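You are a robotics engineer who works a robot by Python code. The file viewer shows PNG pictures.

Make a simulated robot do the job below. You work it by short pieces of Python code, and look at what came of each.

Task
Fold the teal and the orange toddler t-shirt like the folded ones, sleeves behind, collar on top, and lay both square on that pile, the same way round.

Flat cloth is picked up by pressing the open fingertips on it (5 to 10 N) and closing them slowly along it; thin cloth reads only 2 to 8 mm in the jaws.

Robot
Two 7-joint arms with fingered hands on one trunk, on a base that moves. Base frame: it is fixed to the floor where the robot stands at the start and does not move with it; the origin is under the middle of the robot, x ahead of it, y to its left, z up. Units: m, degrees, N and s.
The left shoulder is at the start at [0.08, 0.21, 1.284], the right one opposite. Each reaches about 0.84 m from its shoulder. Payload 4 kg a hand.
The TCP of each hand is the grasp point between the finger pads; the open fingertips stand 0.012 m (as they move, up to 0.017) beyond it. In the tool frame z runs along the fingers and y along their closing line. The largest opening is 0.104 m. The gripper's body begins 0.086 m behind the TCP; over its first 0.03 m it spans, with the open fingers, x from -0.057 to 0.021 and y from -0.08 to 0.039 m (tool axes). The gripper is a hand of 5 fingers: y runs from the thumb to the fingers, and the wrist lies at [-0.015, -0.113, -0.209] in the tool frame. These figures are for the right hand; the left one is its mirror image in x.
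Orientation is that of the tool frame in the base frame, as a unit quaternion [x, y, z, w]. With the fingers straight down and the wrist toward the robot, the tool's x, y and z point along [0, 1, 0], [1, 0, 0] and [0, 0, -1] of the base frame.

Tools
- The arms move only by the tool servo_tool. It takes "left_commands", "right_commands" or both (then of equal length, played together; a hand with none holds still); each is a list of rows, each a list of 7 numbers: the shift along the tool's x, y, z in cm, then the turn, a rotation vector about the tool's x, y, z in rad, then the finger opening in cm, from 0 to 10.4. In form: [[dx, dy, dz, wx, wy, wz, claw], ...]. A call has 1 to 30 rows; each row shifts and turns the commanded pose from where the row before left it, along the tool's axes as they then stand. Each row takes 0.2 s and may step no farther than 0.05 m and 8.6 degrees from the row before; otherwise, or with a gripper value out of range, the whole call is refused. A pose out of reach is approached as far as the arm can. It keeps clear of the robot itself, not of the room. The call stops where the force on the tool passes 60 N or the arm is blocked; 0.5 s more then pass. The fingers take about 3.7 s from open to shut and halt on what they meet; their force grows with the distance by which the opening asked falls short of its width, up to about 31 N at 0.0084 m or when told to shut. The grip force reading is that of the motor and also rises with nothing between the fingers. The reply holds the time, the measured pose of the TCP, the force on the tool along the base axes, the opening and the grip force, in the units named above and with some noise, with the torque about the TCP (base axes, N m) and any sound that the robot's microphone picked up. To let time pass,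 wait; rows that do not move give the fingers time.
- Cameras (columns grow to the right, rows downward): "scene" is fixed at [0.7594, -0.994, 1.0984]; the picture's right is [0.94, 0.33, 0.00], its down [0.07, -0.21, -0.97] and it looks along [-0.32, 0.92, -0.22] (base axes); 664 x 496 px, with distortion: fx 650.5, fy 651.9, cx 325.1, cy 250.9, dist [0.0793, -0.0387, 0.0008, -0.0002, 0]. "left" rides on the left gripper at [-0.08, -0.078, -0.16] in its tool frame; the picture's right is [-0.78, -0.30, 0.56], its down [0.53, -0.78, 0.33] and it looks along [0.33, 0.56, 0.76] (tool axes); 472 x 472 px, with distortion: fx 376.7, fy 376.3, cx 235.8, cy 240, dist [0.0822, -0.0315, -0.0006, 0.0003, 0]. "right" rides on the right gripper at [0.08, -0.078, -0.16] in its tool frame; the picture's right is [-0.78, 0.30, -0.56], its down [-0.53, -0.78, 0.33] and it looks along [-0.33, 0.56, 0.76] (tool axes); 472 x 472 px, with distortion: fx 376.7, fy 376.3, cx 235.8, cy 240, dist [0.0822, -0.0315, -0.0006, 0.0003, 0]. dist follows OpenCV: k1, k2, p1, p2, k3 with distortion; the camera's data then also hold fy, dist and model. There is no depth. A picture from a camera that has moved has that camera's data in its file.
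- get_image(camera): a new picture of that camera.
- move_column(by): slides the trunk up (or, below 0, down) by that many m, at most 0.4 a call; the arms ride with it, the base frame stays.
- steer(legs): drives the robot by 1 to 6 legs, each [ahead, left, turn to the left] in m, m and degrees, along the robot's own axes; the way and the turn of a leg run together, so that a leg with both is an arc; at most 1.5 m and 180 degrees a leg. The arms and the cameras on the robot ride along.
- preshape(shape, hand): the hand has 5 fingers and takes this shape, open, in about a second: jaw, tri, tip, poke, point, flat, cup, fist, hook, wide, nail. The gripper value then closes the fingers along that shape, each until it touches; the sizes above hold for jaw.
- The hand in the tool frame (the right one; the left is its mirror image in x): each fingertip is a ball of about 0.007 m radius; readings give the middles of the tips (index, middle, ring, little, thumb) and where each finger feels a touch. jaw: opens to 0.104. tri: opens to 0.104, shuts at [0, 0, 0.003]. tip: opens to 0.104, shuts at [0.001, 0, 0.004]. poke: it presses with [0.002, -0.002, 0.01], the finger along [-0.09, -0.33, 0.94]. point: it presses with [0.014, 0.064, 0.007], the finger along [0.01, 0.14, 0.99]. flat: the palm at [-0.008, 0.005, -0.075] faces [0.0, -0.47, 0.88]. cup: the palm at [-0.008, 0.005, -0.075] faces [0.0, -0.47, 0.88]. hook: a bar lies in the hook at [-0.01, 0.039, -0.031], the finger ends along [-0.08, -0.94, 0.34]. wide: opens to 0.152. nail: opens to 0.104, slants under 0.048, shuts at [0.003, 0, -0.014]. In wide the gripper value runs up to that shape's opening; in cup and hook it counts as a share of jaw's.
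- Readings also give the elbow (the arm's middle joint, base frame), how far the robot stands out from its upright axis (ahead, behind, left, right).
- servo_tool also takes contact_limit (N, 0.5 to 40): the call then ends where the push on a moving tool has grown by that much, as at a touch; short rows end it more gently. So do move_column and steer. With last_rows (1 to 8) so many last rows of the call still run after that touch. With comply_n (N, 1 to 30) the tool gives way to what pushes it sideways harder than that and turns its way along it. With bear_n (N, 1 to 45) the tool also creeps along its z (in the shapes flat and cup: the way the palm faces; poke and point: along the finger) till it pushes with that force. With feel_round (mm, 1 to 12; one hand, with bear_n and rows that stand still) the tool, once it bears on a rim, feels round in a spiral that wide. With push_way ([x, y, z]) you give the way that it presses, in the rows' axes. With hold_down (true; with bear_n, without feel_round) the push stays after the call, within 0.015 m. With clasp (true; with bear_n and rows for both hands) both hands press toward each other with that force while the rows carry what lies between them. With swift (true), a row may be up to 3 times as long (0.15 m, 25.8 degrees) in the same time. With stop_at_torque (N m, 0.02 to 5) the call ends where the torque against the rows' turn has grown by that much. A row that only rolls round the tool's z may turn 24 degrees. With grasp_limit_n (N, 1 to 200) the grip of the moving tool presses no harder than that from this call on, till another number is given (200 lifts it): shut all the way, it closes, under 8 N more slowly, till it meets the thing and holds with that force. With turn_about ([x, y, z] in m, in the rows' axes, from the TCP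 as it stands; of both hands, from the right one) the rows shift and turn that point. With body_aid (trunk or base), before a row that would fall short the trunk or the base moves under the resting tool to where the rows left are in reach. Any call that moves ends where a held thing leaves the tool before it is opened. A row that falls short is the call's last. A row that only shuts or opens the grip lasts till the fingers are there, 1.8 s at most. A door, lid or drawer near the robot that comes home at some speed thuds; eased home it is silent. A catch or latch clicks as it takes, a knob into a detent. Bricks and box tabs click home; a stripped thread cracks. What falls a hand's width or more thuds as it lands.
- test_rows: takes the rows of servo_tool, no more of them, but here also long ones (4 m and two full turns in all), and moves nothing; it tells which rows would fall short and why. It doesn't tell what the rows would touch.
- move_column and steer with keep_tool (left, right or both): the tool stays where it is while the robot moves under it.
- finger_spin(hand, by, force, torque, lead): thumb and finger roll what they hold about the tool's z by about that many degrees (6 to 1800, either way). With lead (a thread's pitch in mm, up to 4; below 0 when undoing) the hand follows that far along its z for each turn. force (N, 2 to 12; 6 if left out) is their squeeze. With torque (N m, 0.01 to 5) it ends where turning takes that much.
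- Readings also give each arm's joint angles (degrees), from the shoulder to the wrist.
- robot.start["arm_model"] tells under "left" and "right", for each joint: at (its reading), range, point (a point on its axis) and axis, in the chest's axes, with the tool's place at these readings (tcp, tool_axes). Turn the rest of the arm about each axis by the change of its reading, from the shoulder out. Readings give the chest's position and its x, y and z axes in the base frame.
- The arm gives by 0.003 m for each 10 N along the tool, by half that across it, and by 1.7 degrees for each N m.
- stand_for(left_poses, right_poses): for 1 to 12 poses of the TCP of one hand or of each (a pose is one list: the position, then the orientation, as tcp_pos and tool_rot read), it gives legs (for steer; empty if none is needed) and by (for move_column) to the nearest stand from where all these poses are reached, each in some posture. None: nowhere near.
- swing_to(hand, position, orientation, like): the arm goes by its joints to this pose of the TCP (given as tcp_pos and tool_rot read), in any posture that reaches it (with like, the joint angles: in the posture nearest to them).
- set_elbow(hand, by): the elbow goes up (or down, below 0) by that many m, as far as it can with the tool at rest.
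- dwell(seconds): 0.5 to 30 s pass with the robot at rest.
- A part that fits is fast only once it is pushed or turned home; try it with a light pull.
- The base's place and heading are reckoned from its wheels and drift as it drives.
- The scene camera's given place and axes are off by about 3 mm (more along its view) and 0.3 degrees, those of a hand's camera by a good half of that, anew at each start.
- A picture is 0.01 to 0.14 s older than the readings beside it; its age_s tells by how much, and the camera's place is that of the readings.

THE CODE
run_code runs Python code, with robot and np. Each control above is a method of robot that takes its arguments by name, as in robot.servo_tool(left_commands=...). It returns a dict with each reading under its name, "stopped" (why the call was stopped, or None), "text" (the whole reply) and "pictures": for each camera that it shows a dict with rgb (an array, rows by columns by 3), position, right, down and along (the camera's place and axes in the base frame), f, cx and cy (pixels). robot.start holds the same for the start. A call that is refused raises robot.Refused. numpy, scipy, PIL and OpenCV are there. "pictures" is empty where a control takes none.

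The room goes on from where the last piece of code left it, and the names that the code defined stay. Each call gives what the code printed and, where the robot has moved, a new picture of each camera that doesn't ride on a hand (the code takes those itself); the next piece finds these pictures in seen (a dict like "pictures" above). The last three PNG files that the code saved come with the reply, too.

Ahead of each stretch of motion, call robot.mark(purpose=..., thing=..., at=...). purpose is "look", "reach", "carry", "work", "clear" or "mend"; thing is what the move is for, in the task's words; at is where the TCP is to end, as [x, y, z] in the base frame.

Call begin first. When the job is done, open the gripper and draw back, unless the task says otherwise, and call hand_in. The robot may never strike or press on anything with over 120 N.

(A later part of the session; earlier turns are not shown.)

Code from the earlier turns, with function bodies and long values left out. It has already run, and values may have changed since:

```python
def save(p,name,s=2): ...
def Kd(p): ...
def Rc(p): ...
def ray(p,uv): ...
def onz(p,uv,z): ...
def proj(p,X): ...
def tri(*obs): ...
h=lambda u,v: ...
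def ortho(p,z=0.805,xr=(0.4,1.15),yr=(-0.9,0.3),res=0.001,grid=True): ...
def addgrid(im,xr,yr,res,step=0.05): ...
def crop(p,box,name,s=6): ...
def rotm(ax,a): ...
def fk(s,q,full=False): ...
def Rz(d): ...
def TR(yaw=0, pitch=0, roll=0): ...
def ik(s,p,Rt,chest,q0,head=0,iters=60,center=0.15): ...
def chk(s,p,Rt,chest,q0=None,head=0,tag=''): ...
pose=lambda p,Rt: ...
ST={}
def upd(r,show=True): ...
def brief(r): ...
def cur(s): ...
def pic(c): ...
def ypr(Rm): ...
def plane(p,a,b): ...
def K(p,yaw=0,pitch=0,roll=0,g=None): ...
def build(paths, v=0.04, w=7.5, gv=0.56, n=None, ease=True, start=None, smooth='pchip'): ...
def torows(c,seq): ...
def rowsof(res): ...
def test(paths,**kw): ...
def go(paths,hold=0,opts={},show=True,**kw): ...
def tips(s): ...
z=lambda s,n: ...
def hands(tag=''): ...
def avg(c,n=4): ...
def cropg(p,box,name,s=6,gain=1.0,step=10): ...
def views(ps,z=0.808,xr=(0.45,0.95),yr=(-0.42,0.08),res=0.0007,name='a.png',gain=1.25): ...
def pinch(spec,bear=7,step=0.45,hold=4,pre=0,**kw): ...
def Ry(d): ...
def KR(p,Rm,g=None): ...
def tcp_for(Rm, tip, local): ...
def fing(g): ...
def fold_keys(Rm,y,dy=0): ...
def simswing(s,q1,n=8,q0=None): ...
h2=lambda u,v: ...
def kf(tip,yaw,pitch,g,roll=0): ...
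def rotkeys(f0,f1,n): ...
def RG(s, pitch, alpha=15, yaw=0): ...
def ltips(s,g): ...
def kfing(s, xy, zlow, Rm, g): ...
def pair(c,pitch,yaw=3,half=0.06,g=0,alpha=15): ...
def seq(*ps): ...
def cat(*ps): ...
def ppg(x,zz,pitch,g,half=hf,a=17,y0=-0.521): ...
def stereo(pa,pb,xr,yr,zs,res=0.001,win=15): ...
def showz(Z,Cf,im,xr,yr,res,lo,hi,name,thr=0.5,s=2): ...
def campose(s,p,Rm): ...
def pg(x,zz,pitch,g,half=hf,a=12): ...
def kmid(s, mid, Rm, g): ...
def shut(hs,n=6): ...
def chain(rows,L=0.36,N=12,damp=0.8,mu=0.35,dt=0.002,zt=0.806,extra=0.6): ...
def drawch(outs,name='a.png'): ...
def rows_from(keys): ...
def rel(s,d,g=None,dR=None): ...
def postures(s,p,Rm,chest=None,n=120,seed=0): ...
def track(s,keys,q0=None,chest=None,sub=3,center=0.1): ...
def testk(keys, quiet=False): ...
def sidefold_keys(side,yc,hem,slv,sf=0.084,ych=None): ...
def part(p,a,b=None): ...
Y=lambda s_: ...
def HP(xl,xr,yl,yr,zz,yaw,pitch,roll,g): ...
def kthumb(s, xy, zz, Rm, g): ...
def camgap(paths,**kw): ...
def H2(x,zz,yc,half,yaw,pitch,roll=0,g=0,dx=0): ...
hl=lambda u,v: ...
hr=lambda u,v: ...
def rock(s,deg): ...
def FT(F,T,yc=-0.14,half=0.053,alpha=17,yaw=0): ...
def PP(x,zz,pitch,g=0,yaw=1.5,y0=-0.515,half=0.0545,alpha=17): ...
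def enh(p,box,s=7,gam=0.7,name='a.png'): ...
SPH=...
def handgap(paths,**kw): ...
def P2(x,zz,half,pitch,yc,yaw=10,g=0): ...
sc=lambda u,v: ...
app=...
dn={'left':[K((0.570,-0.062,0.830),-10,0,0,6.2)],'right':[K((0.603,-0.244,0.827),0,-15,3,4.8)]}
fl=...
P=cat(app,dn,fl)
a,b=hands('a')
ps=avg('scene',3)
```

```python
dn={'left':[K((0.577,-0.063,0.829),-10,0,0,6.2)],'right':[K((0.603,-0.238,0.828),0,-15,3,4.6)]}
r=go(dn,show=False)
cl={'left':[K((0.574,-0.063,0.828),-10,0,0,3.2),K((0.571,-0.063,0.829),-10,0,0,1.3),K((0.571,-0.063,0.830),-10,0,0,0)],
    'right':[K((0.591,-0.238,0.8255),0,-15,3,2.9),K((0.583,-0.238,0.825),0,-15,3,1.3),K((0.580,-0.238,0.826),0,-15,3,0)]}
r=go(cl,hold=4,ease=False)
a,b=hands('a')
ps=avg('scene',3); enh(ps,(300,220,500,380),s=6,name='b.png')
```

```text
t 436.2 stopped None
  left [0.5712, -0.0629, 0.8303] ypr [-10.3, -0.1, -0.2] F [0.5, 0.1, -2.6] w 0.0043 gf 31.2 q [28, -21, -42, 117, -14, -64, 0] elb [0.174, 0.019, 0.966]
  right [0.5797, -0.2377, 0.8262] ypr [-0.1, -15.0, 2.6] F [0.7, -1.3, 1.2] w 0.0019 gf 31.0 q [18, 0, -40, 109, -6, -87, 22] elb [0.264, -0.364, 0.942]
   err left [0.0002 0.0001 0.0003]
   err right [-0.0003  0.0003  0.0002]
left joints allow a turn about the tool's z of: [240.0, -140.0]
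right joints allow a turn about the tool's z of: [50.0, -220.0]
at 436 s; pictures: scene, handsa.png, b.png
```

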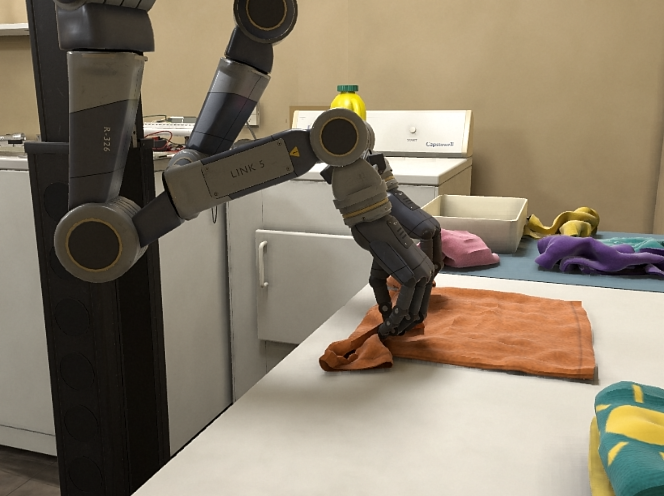

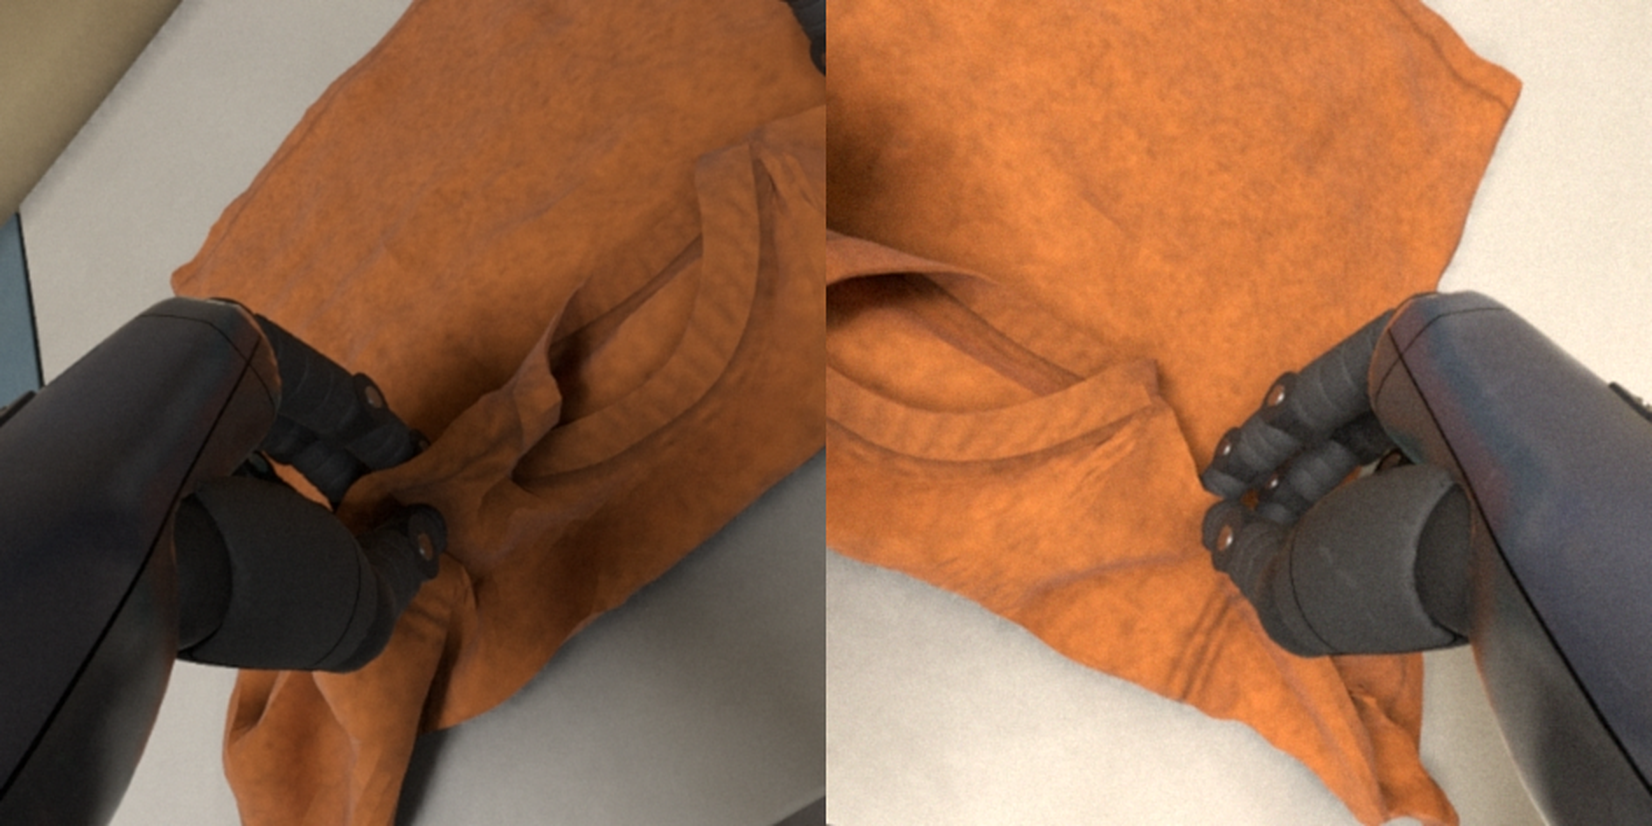

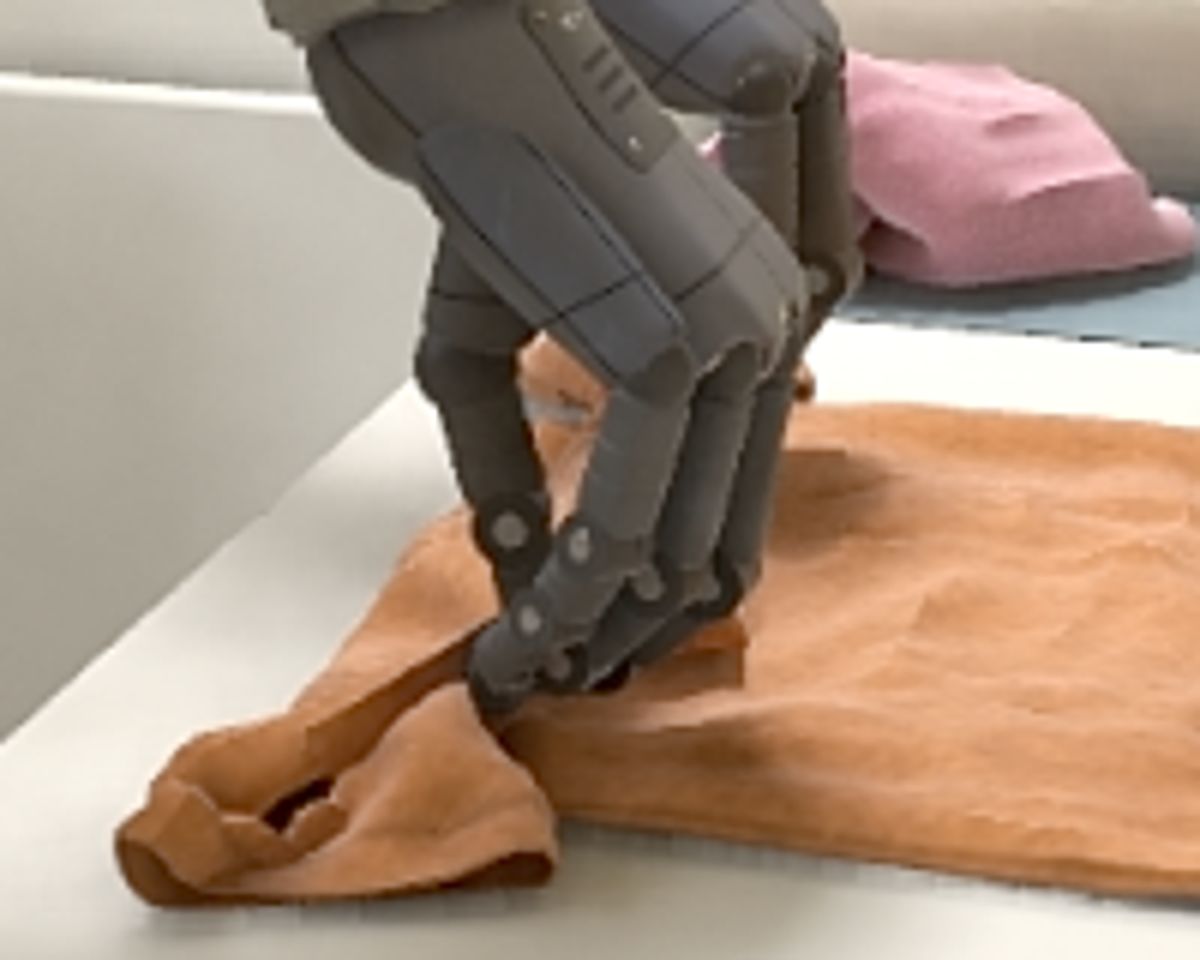

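```python
b=avg('right',5); enh(b,(170,220,330,380),s=6,gam=0.5,name='a.png')
print(tips('right')); print(r['text'])
```

```text
[[ 0.5921 -0.2307  0.8178]
 [ 0.5848 -0.2489  0.8226]
 [ 0.582  -0.2656  0.8243]
 [ 0.5878 -0.2817  0.8356]
 [ 0.5838 -0.2351  0.8253]]
time_s: 436.2
left_tcp_pos: [0.5712, -0.0629, 0.8303]
left_tool_rot: [0.768, 0.641, -0.002, 0.0]
left_ft_force: [0.5, 0.1, -2.6]
left_mean force: [0.6, 0.16, -2.67]
left_wrist_torque: [-0.06, -0.08, 0.01]
left_grip_width: 0.0043
left_gripper_force: 31.2
left_shape: jaw
left_fingertips: [[-0.0067, 0.0145, 0.0056], [0.0107, 0.0087, 0.0017], [0.0271, 0.0058, 0.0], [0.0434, 0.0073, -0.0121], [-0.0024, 0.0052, -0.0025]]
left_joint angles: [27.5, -20.8, -41.8, 116.7, -13.5, -63.7, -0.2]
left_elbow: [0.174, 0.019, 0.966]
right_tcp_pos: [0.5797, -0.2377, 0.8262]
right_tool_rot: [0.704, 0.698, -0.076, -0.108]
right_ft_force: [0.7, -1.3, 1.2]
right_mean force: [0.46, -1.1, 1.39]
right_wrist_torque: [0.0, 0.09, 0.17]
right_grip_width: 0.0019
right_gripper_force: 31.0
right_shape: jaw
right_fingertips: [[0.0068, 0.0141, 0.0052], [-0.0113, 0.0059, 0.0016], [-0.0279, 0.0028, 0.0], [-0.0434, 0.0055, -0.0132], [0.0026, 0.0042, -0.0001]]
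right_joint angles: [18.1, -0.4, -40.2, 109.1, -6.4, -87.3, 22.1]
right_elbow: [0.264, -0.364, 0.942]
left joints allow a turn about the tool's z of: [240.0, -140.0]
right joints allow a turn about the tool's z of: [50.0, -220.0]
trunk travel left (down, up): [-0.616, 0.224]
robot x, y, heading: [0.2056, -0.1468, -0.2]
stands out: [0.44, 0.27, 0.3, 0.29]
chest position: [0.2076, -0.1473, 1.2413]
chest axes: [[1.0, -0.0058, -0.0012], [0.0058, 1.0, 0.0001], [0.0012, -0.0001, 1.0]]
at 436 s; pictures: a.png
```

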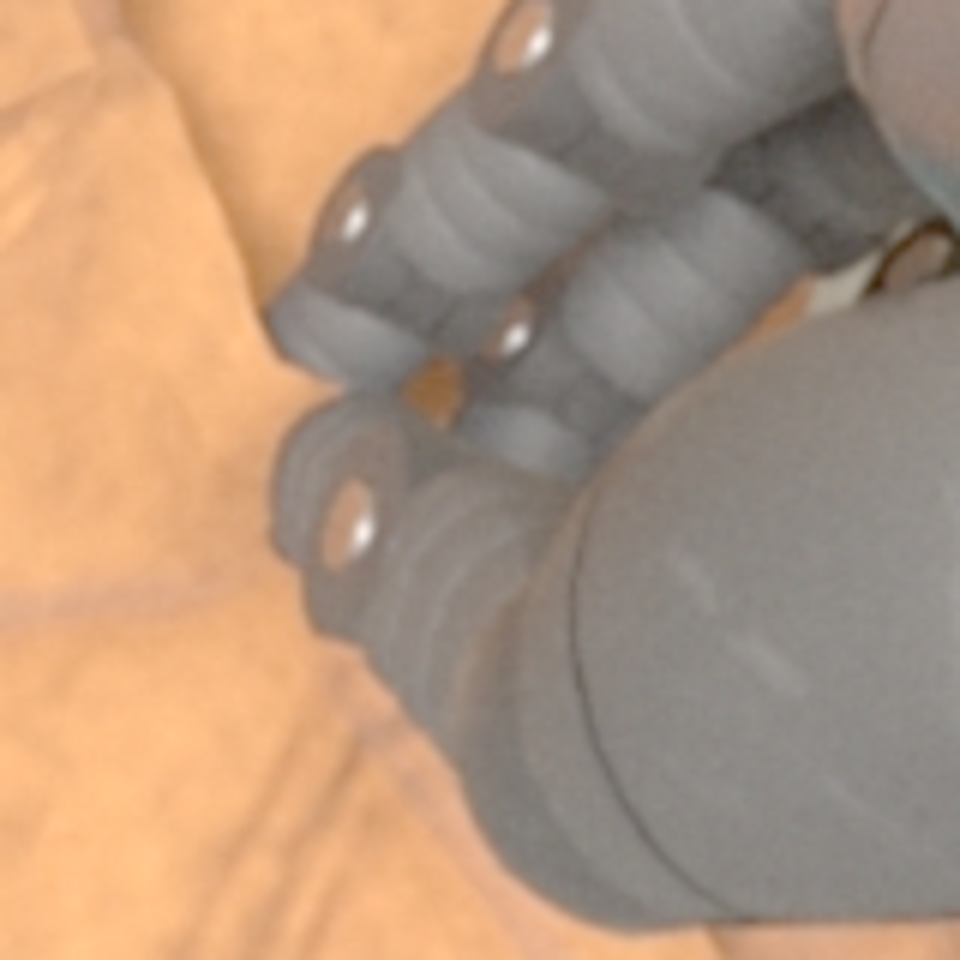

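```python
robot.mark(purpose='work',thing='turn the collar part of the orange t-shirt back out',at=[0.465,-0.239,0.83])
f1={'left':[K((0.556,-0.056,0.878),-14,3,0,0)],'right':[K((0.560,-0.239,0.876),8,-8,2,0)]}
r=go(f1)
a,b=hands('a')
ps=avg('scene',3); enh(ps,(280,220,480,380),s=5,name='b.png')
```

```text
t 437.4 stopped None
  left [0.5555, -0.0566, 0.8787] ypr [-14.1, 2.8, 0.0] F [1.2, -2.2, -1.9] w 0.0042 gf 31.4 q [26, -24, -40, 127, -11, -68, -8] elb [0.159, 0.014, 0.973]
  right [0.5595, -0.2397, 0.8765] ypr [8.2, -8.1, 2.0] F [0.7, -0.4, -0.2] w 0.0019 gf 31.0 q [18, -6, -39, 122, -8, -88, 10] elb [0.235, -0.355, 0.944]
   err left [-0.0005 -0.0006  0.0007]
   err right [-0.0005 -0.0007  0.0005]
left joints allow a turn about the tool's z of: [260.0, -20.0]
right joints allow a turn about the tool's z of: [40.0, -230.0]
at 438 s; pictures: scene, handsa.png, b.png
```

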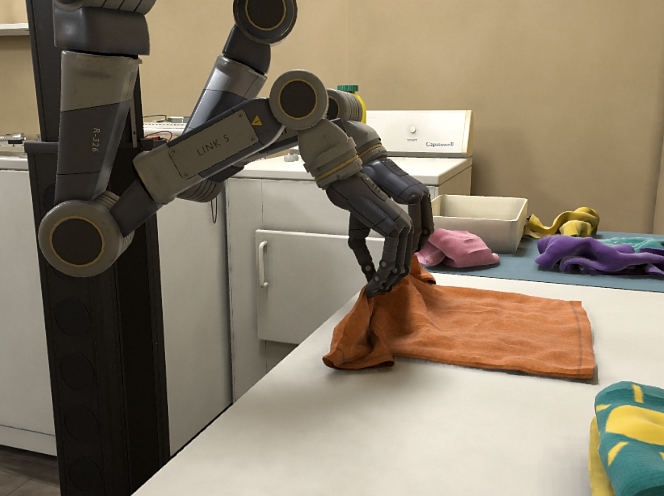

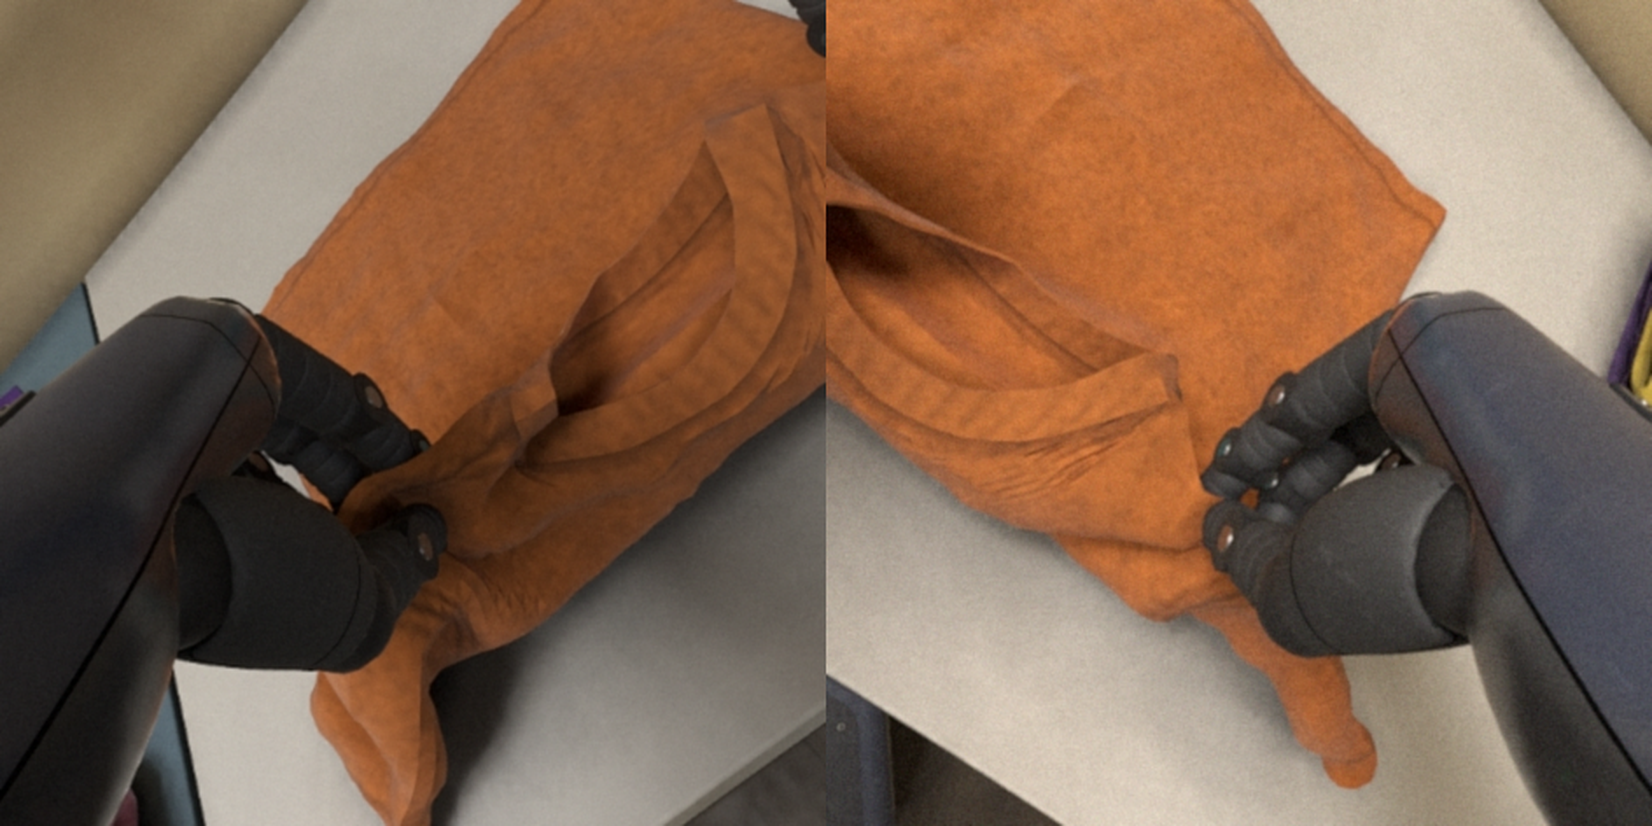

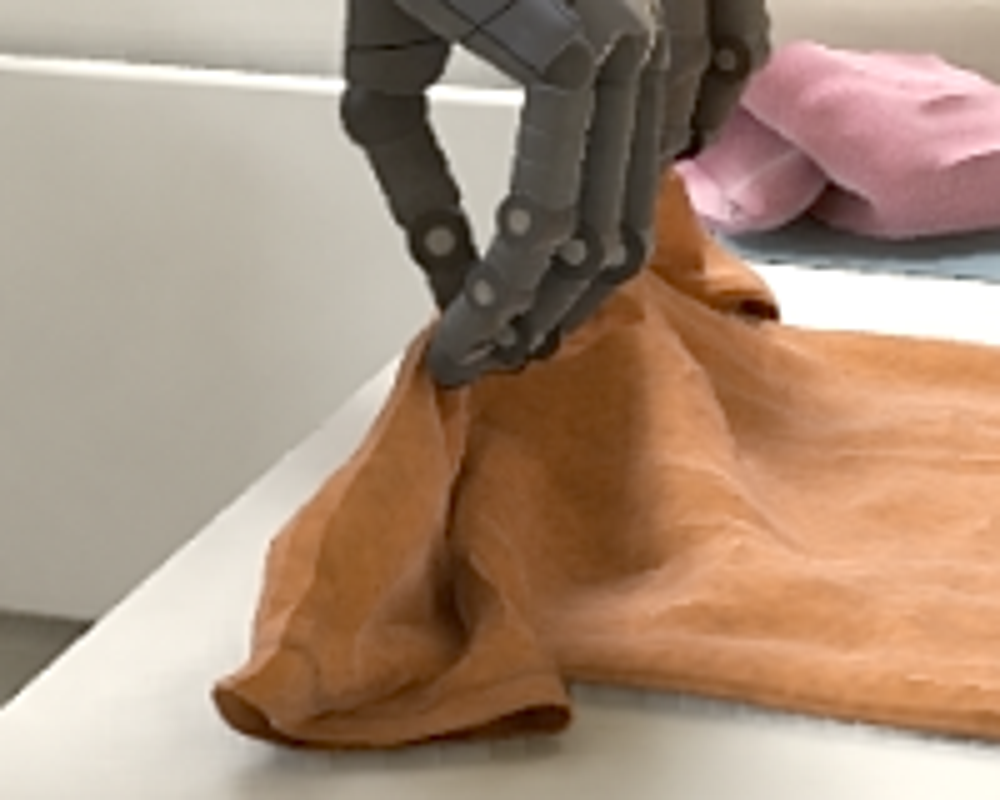

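```python
f2={'left':[K((0.522,-0.048,0.880),-22,8,0,0),K((0.492,-0.044,0.856),-28,15,0,0),K((0.478,-0.043,0.832),-30,20,0,0)],
    'right':[K((0.512,-0.241,0.882),20,4,0,0),K((0.472,-0.243,0.858),28,14,0,0),K((0.455,-0.244,0.830),30,20,0,0)]}
t=testk(f2)
if 'every row' in t:
    r=go(f2)
    a,b=hands('a')
    ps=avg('scene',3); enh(ps,(230,220,480,400),s=5,name='b.png')
```

```text
every row is in reach
t 440.1 stopped None
  left [0.4778, -0.0429, 0.8316] ypr [-29.9, 20.4, 0.3] F [2.0, -1.1, -1.2] w 0.0041 gf 31.3 q [-11, -51, 1, 122, 50, -22, -58] elb [0.045, 0.112, 1.071]
  right [0.4551, -0.2432, 0.8297] ypr [29.8, 20.0, 0.2] F [0.4, 1.2, 0.0] w 0.0019 gf 31.4 q [-21, -55, -1, 122, 35, -12, -39] elb [0.044, -0.449, 1.087]
   err left [-0.0002  0.0001 -0.0004]
   err right [ 0.0001  0.0008 -0.0003]
left joints allow a turn about the tool's z of: [140.0, -20.0]
right joints allow a turn about the tool's z of: [30.0, -150.0]
at 440 s; pictures: scene, handsa.png, b.png
```

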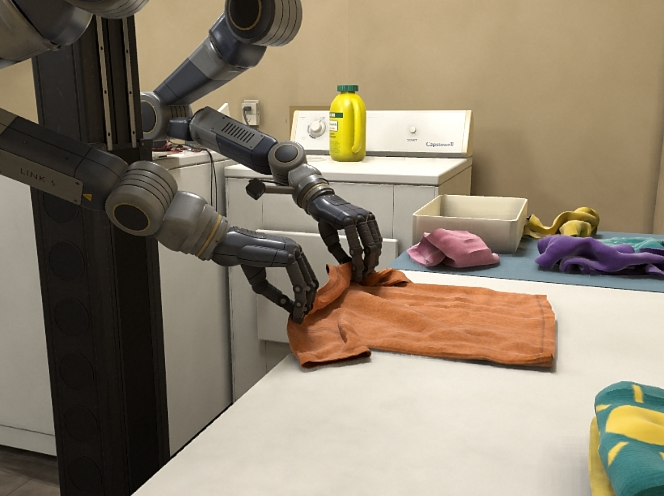

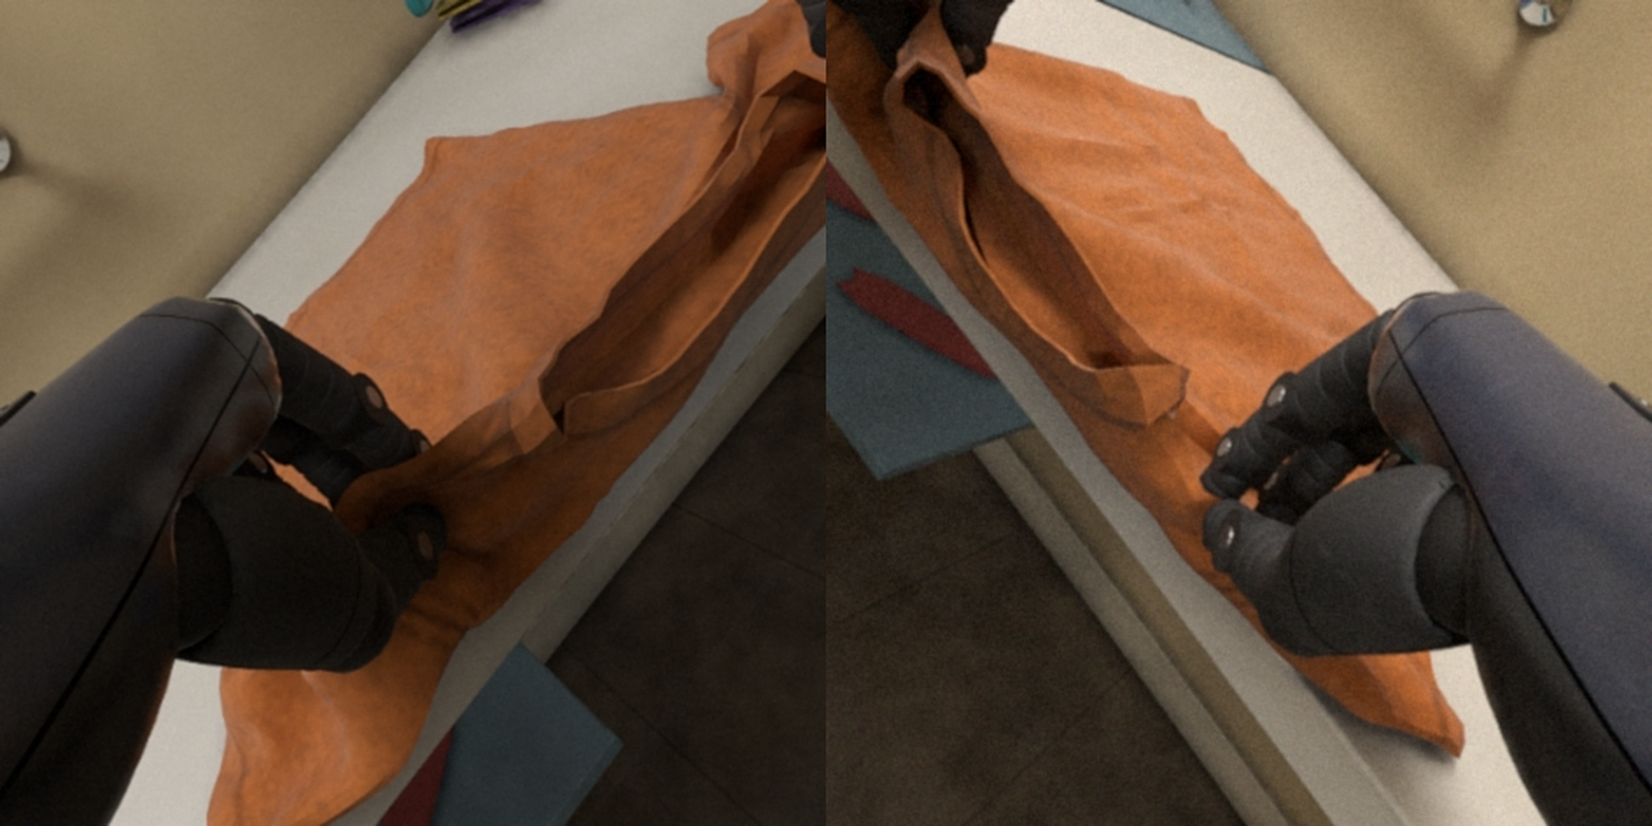

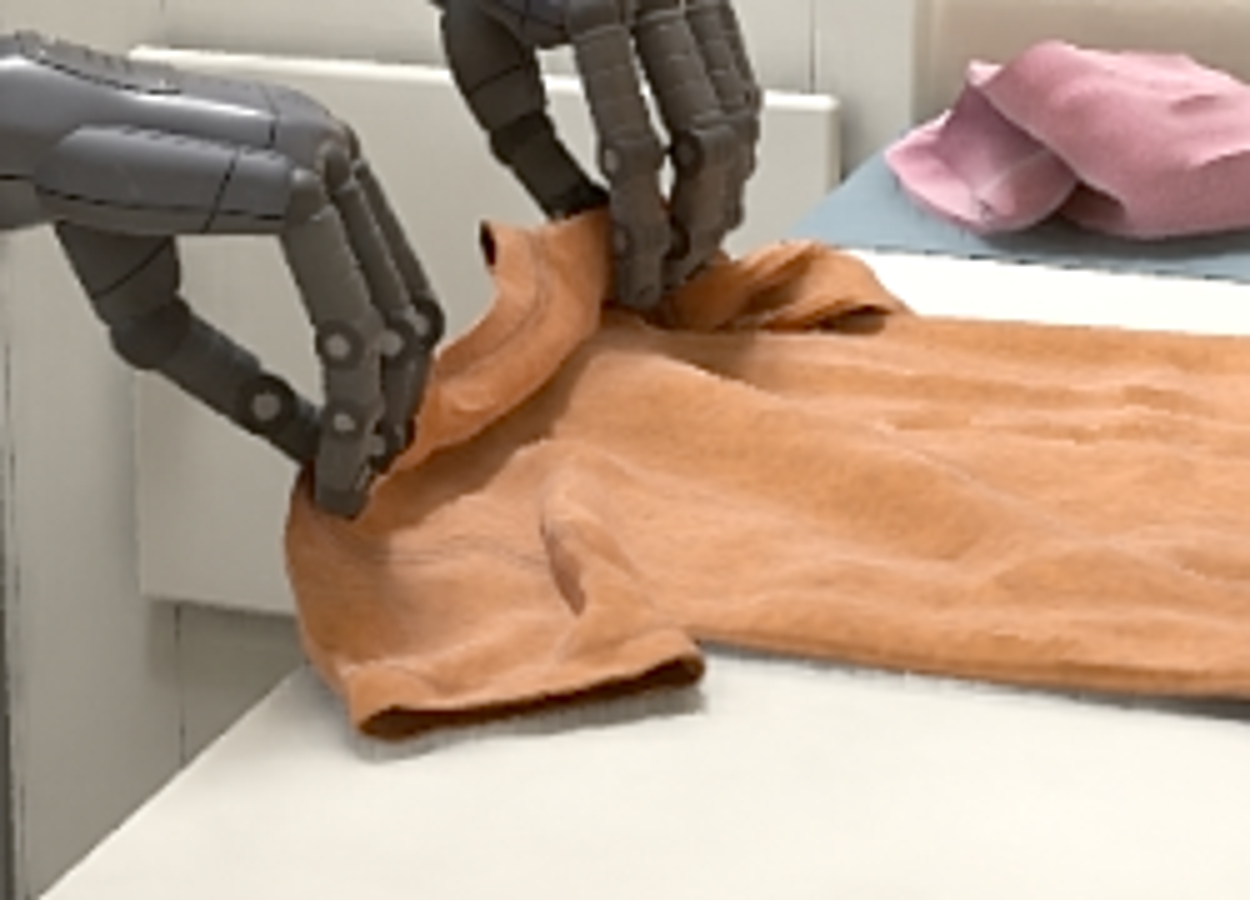

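```python
print('hem R',onz(ps,(555,367),0.805),'hem L',onz(ps,(547,296),0.806))
views([a,b],z=0.806,xr=(0.42,0.87),yr=(-0.40,0.10),res=0.0006,name='a.png',gain=1.4)
rl={'left':[K((0.470,-0.042,0.824),-30,24,0,0.0),K((0.460,-0.037,0.819),-30,24,0,2.0),K((0.450,-0.033,0.818),-30,22,0,3.4),K((0.448,-0.033,0.870),-28,14,0,3.6)],
    'right':[K((0.450,-0.245,0.823),30,24,0,0.0),K((0.442,-0.250,0.819),30,24,0,2.0),K((0.434,-0.254,0.818),30,22,0,3.4),K((0.435,-0.254,0.870),28,14,0,3.6)]}
testk(rl)
for s in rl: track(s,rl[s])
```

```text
hem R [ 0.77631977 -0.25092152  0.805     ] hem L [0.76361432 0.03369529 0.806     ]
every row is in reach
   [ 0.47  -0.042  0.824] [-30.0, 24.0, 0.0] [-25. -53.   4. 118.  64.  -8. -65.] err 0.000 marg 13 elb [0.05 0.17 1.08]
   [ 0.46  -0.037  0.819] [-30.0, 24.0, 0.0] [-33. -56.   4. 117.  67.  -1. -64.] err 0.000 marg 10 elb [0.07 0.2  1.09]
   [ 0.45  -0.033  0.818] [-30.0, 22.0, 0.0] [-28. -57.   3. 118.  65.  -5. -64.] err 0.000 marg 9 elb [0.05 0.19 1.1 ]
   [ 0.448 -0.033  0.87 ] [-28.0, 14.0, -0.0] [  2. -58.  -3. 134.  37. -35. -53.] err 0.000 marg 8 elb [0.02 0.05 1.1 ]
   [ 0.45  -0.245  0.823] [30.0, 24.0, 0.0] [-30. -57.   0. 118.  40.  -0. -40.] err 0.000 marg 9 elb [ 0.06 -0.49  1.09]
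   [ 0.442 -0.25   0.819] [30.0, 24.0, 0.0] [-32. -58.   0. 117.  40.   3. -39.] err 0.000 marg 8 elb [ 0.06 -0.5   1.1 ]
   [ 0.434 -0.254  0.818] [30.0, 22.0, -0.0] [-31. -60.   0. 118.  40.   0. -39.] err 0.000 marg 6 elb [ 0.05 -0.49  1.11]
   [ 0.435 -0.254  0.87 ] [28.0, 14.0, 0.0] [ -8. -62.  -4. 134.  28. -26. -40.] err 0.000 marg 4 elb [ 0.01 -0.4   1.12]
at 440 s; pictures: scene, a.png
```

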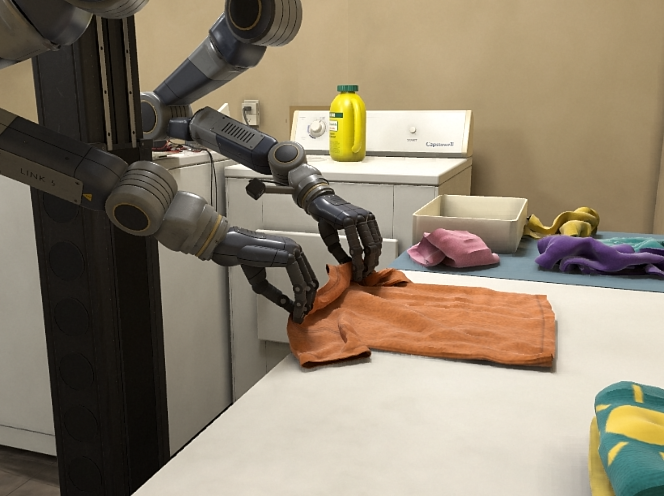

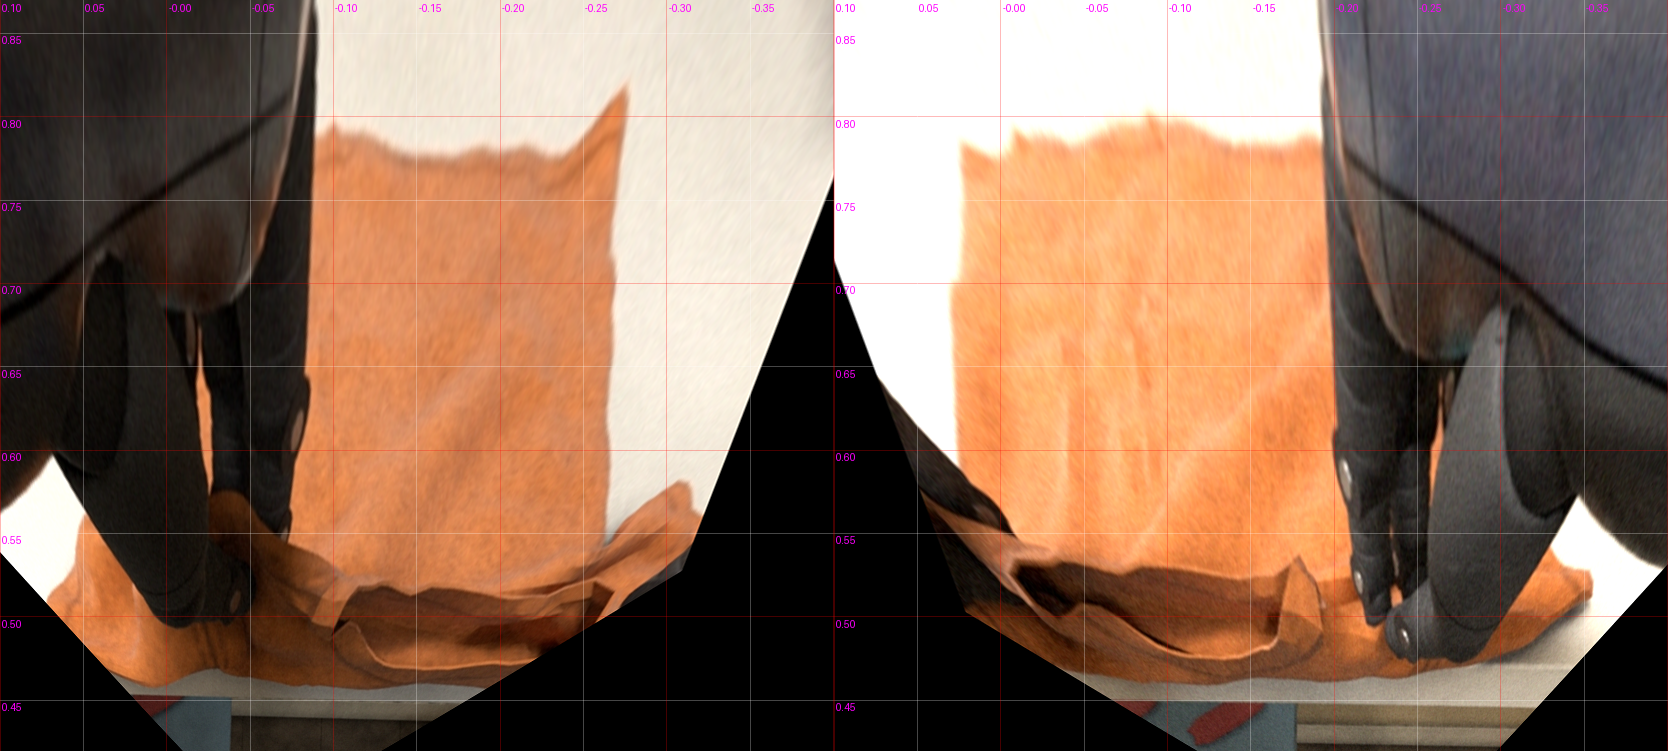

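```python
robot.mark(purpose='clear',thing='shoulders of the orange t-shirt',at=[0.44,-0.254,0.875])
rl={'left':[K((0.469,-0.039,0.826),-30,22,0,1.6),K((0.450,-0.034,0.819),-30,22,0,3.4),K((0.446,-0.033,0.835),-30,18,0,3.8),K((0.452,-0.033,0.878),-26,12,0,3.8)],
    'right':[K((0.447,-0.247,0.824),30,22,0,1.6),K((0.432,-0.253,0.818),30,22,0,3.4),K((0.430,-0.254,0.835),30,18,0,3.8),K((0.448,-0.254,0.878),26,12,0,3.8)]}
t=testk(rl)
if 'every row' in t:
    r=go(rl)
    a,b=hands('a')
    ps=avg('scene',3); enh(ps,(230,220,480,400),s=5,name='b.png')
```

```text
every row is in reach
t 443.1 stopped None
  left [0.4533, -0.033, 0.8773] ypr [-25.9, 11.9, -0.2] F [0.8, -1.2, -1.5] w 0.0372 gf 0.1 q [7, -58, -6, 136, 30, -38, -48] elb [0.024, 0.035, 1.099]
  right [0.4476, -0.2542, 0.8786] ypr [26.3, 12.4, 0.1] F [-0.2, 0.8, -0.5] w 0.0367 gf 0.0 q [-2, -58, -7, 136, 22, -34, -37] elb [0.019, -0.367, 1.101]
   err left [ 0.0013  0.     -0.0007]
   err right [-0.0004 -0.0002  0.0006]
left joints allow a turn about the tool's z of: [100.0, -20.0]
right joints allow a turn about the tool's z of: [20.0, -120.0]
at 443 s; pictures: scene, handsa.png, b.png
```

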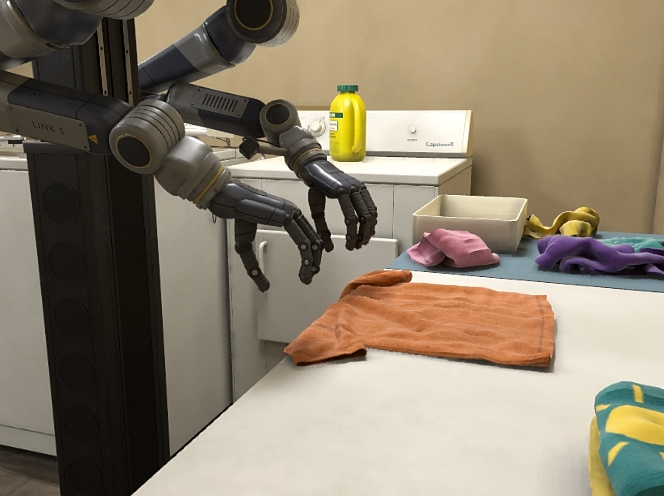

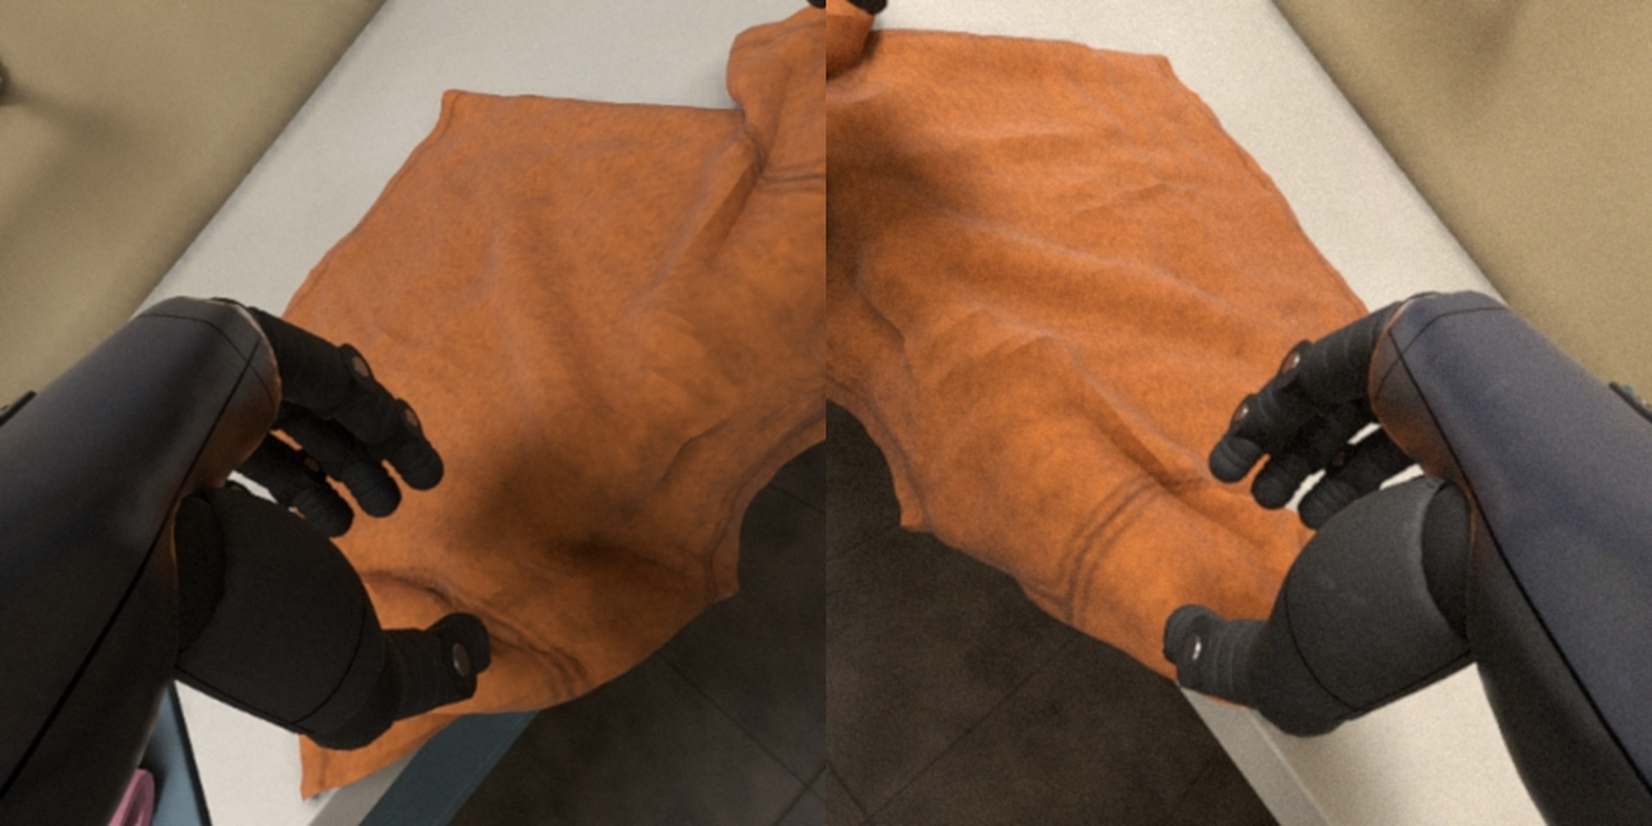

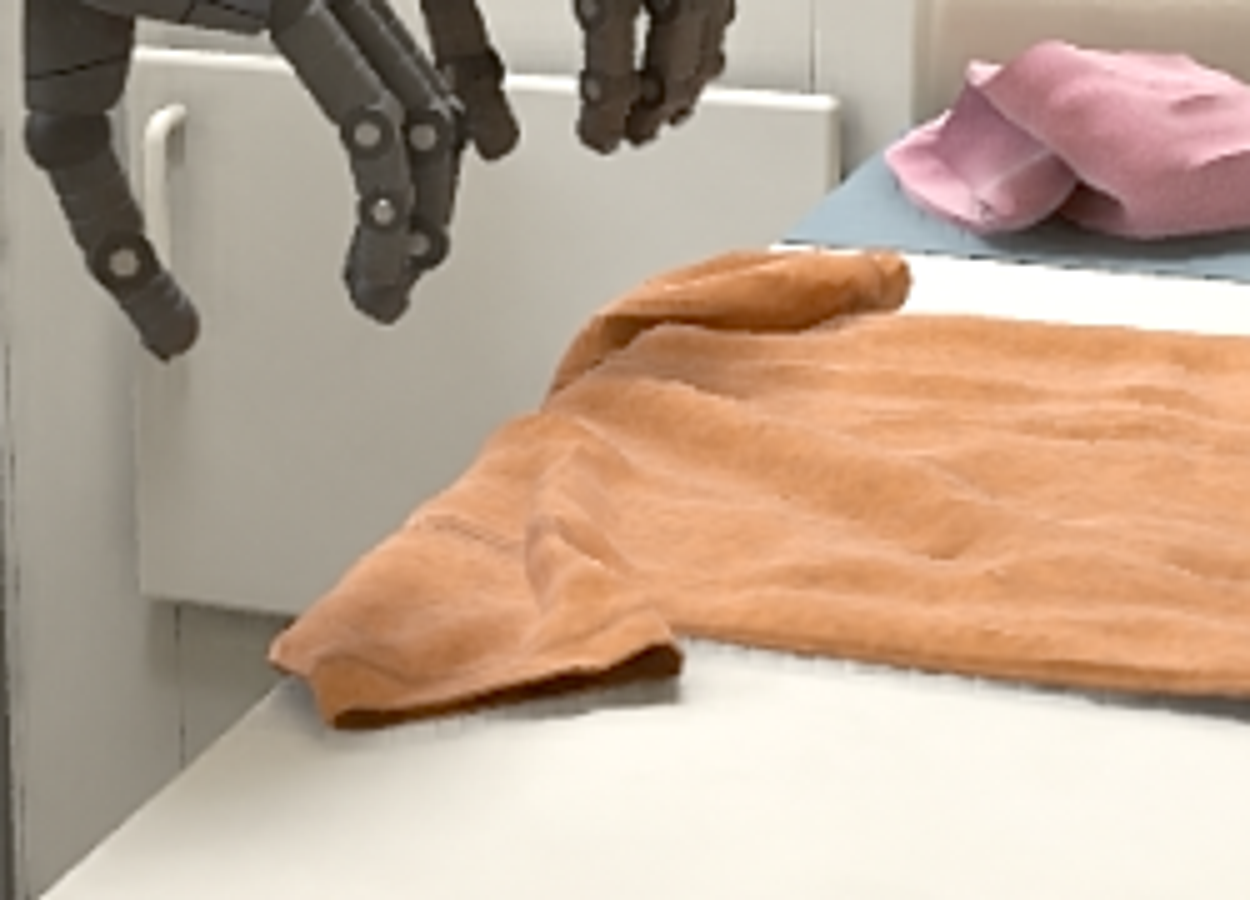

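```python
a,b=avg('left',3),avg('right',3)
views([a,b],z=0.806,xr=(0.37,0.85),yr=(-0.38,0.12),res=0.0006,name='a.png',gain=1.4)
print('L tip',tri((a,hl(738,592)),(b,hr(826,400))))
print('R tip',onz(b,hr(903,525),0.78),onz(b,hr(903,525),0.80))
print('hem R',tri((a,hl(446,90)),(ps,(555,367))),'hem L',tri((b,hr(1168,57)),(ps,(547,296))))
```

```text
L tip (array([ 0.46589303, -0.09282011,  0.69223298]), [0.0092, 0.0092])
R tip [ 0.42592102 -0.18295607  0.78      ] [ 0.41653902 -0.18693797  0.8       ]
hem R (array([ 0.77726181, -0.26301734,  0.8120857 ]), [0.0025, 0.0025]) hem L (array([0.7636778 , 0.01110176, 0.81298527]), [0.0006, 0.0006])
at 443 s; pictures: a.png
```

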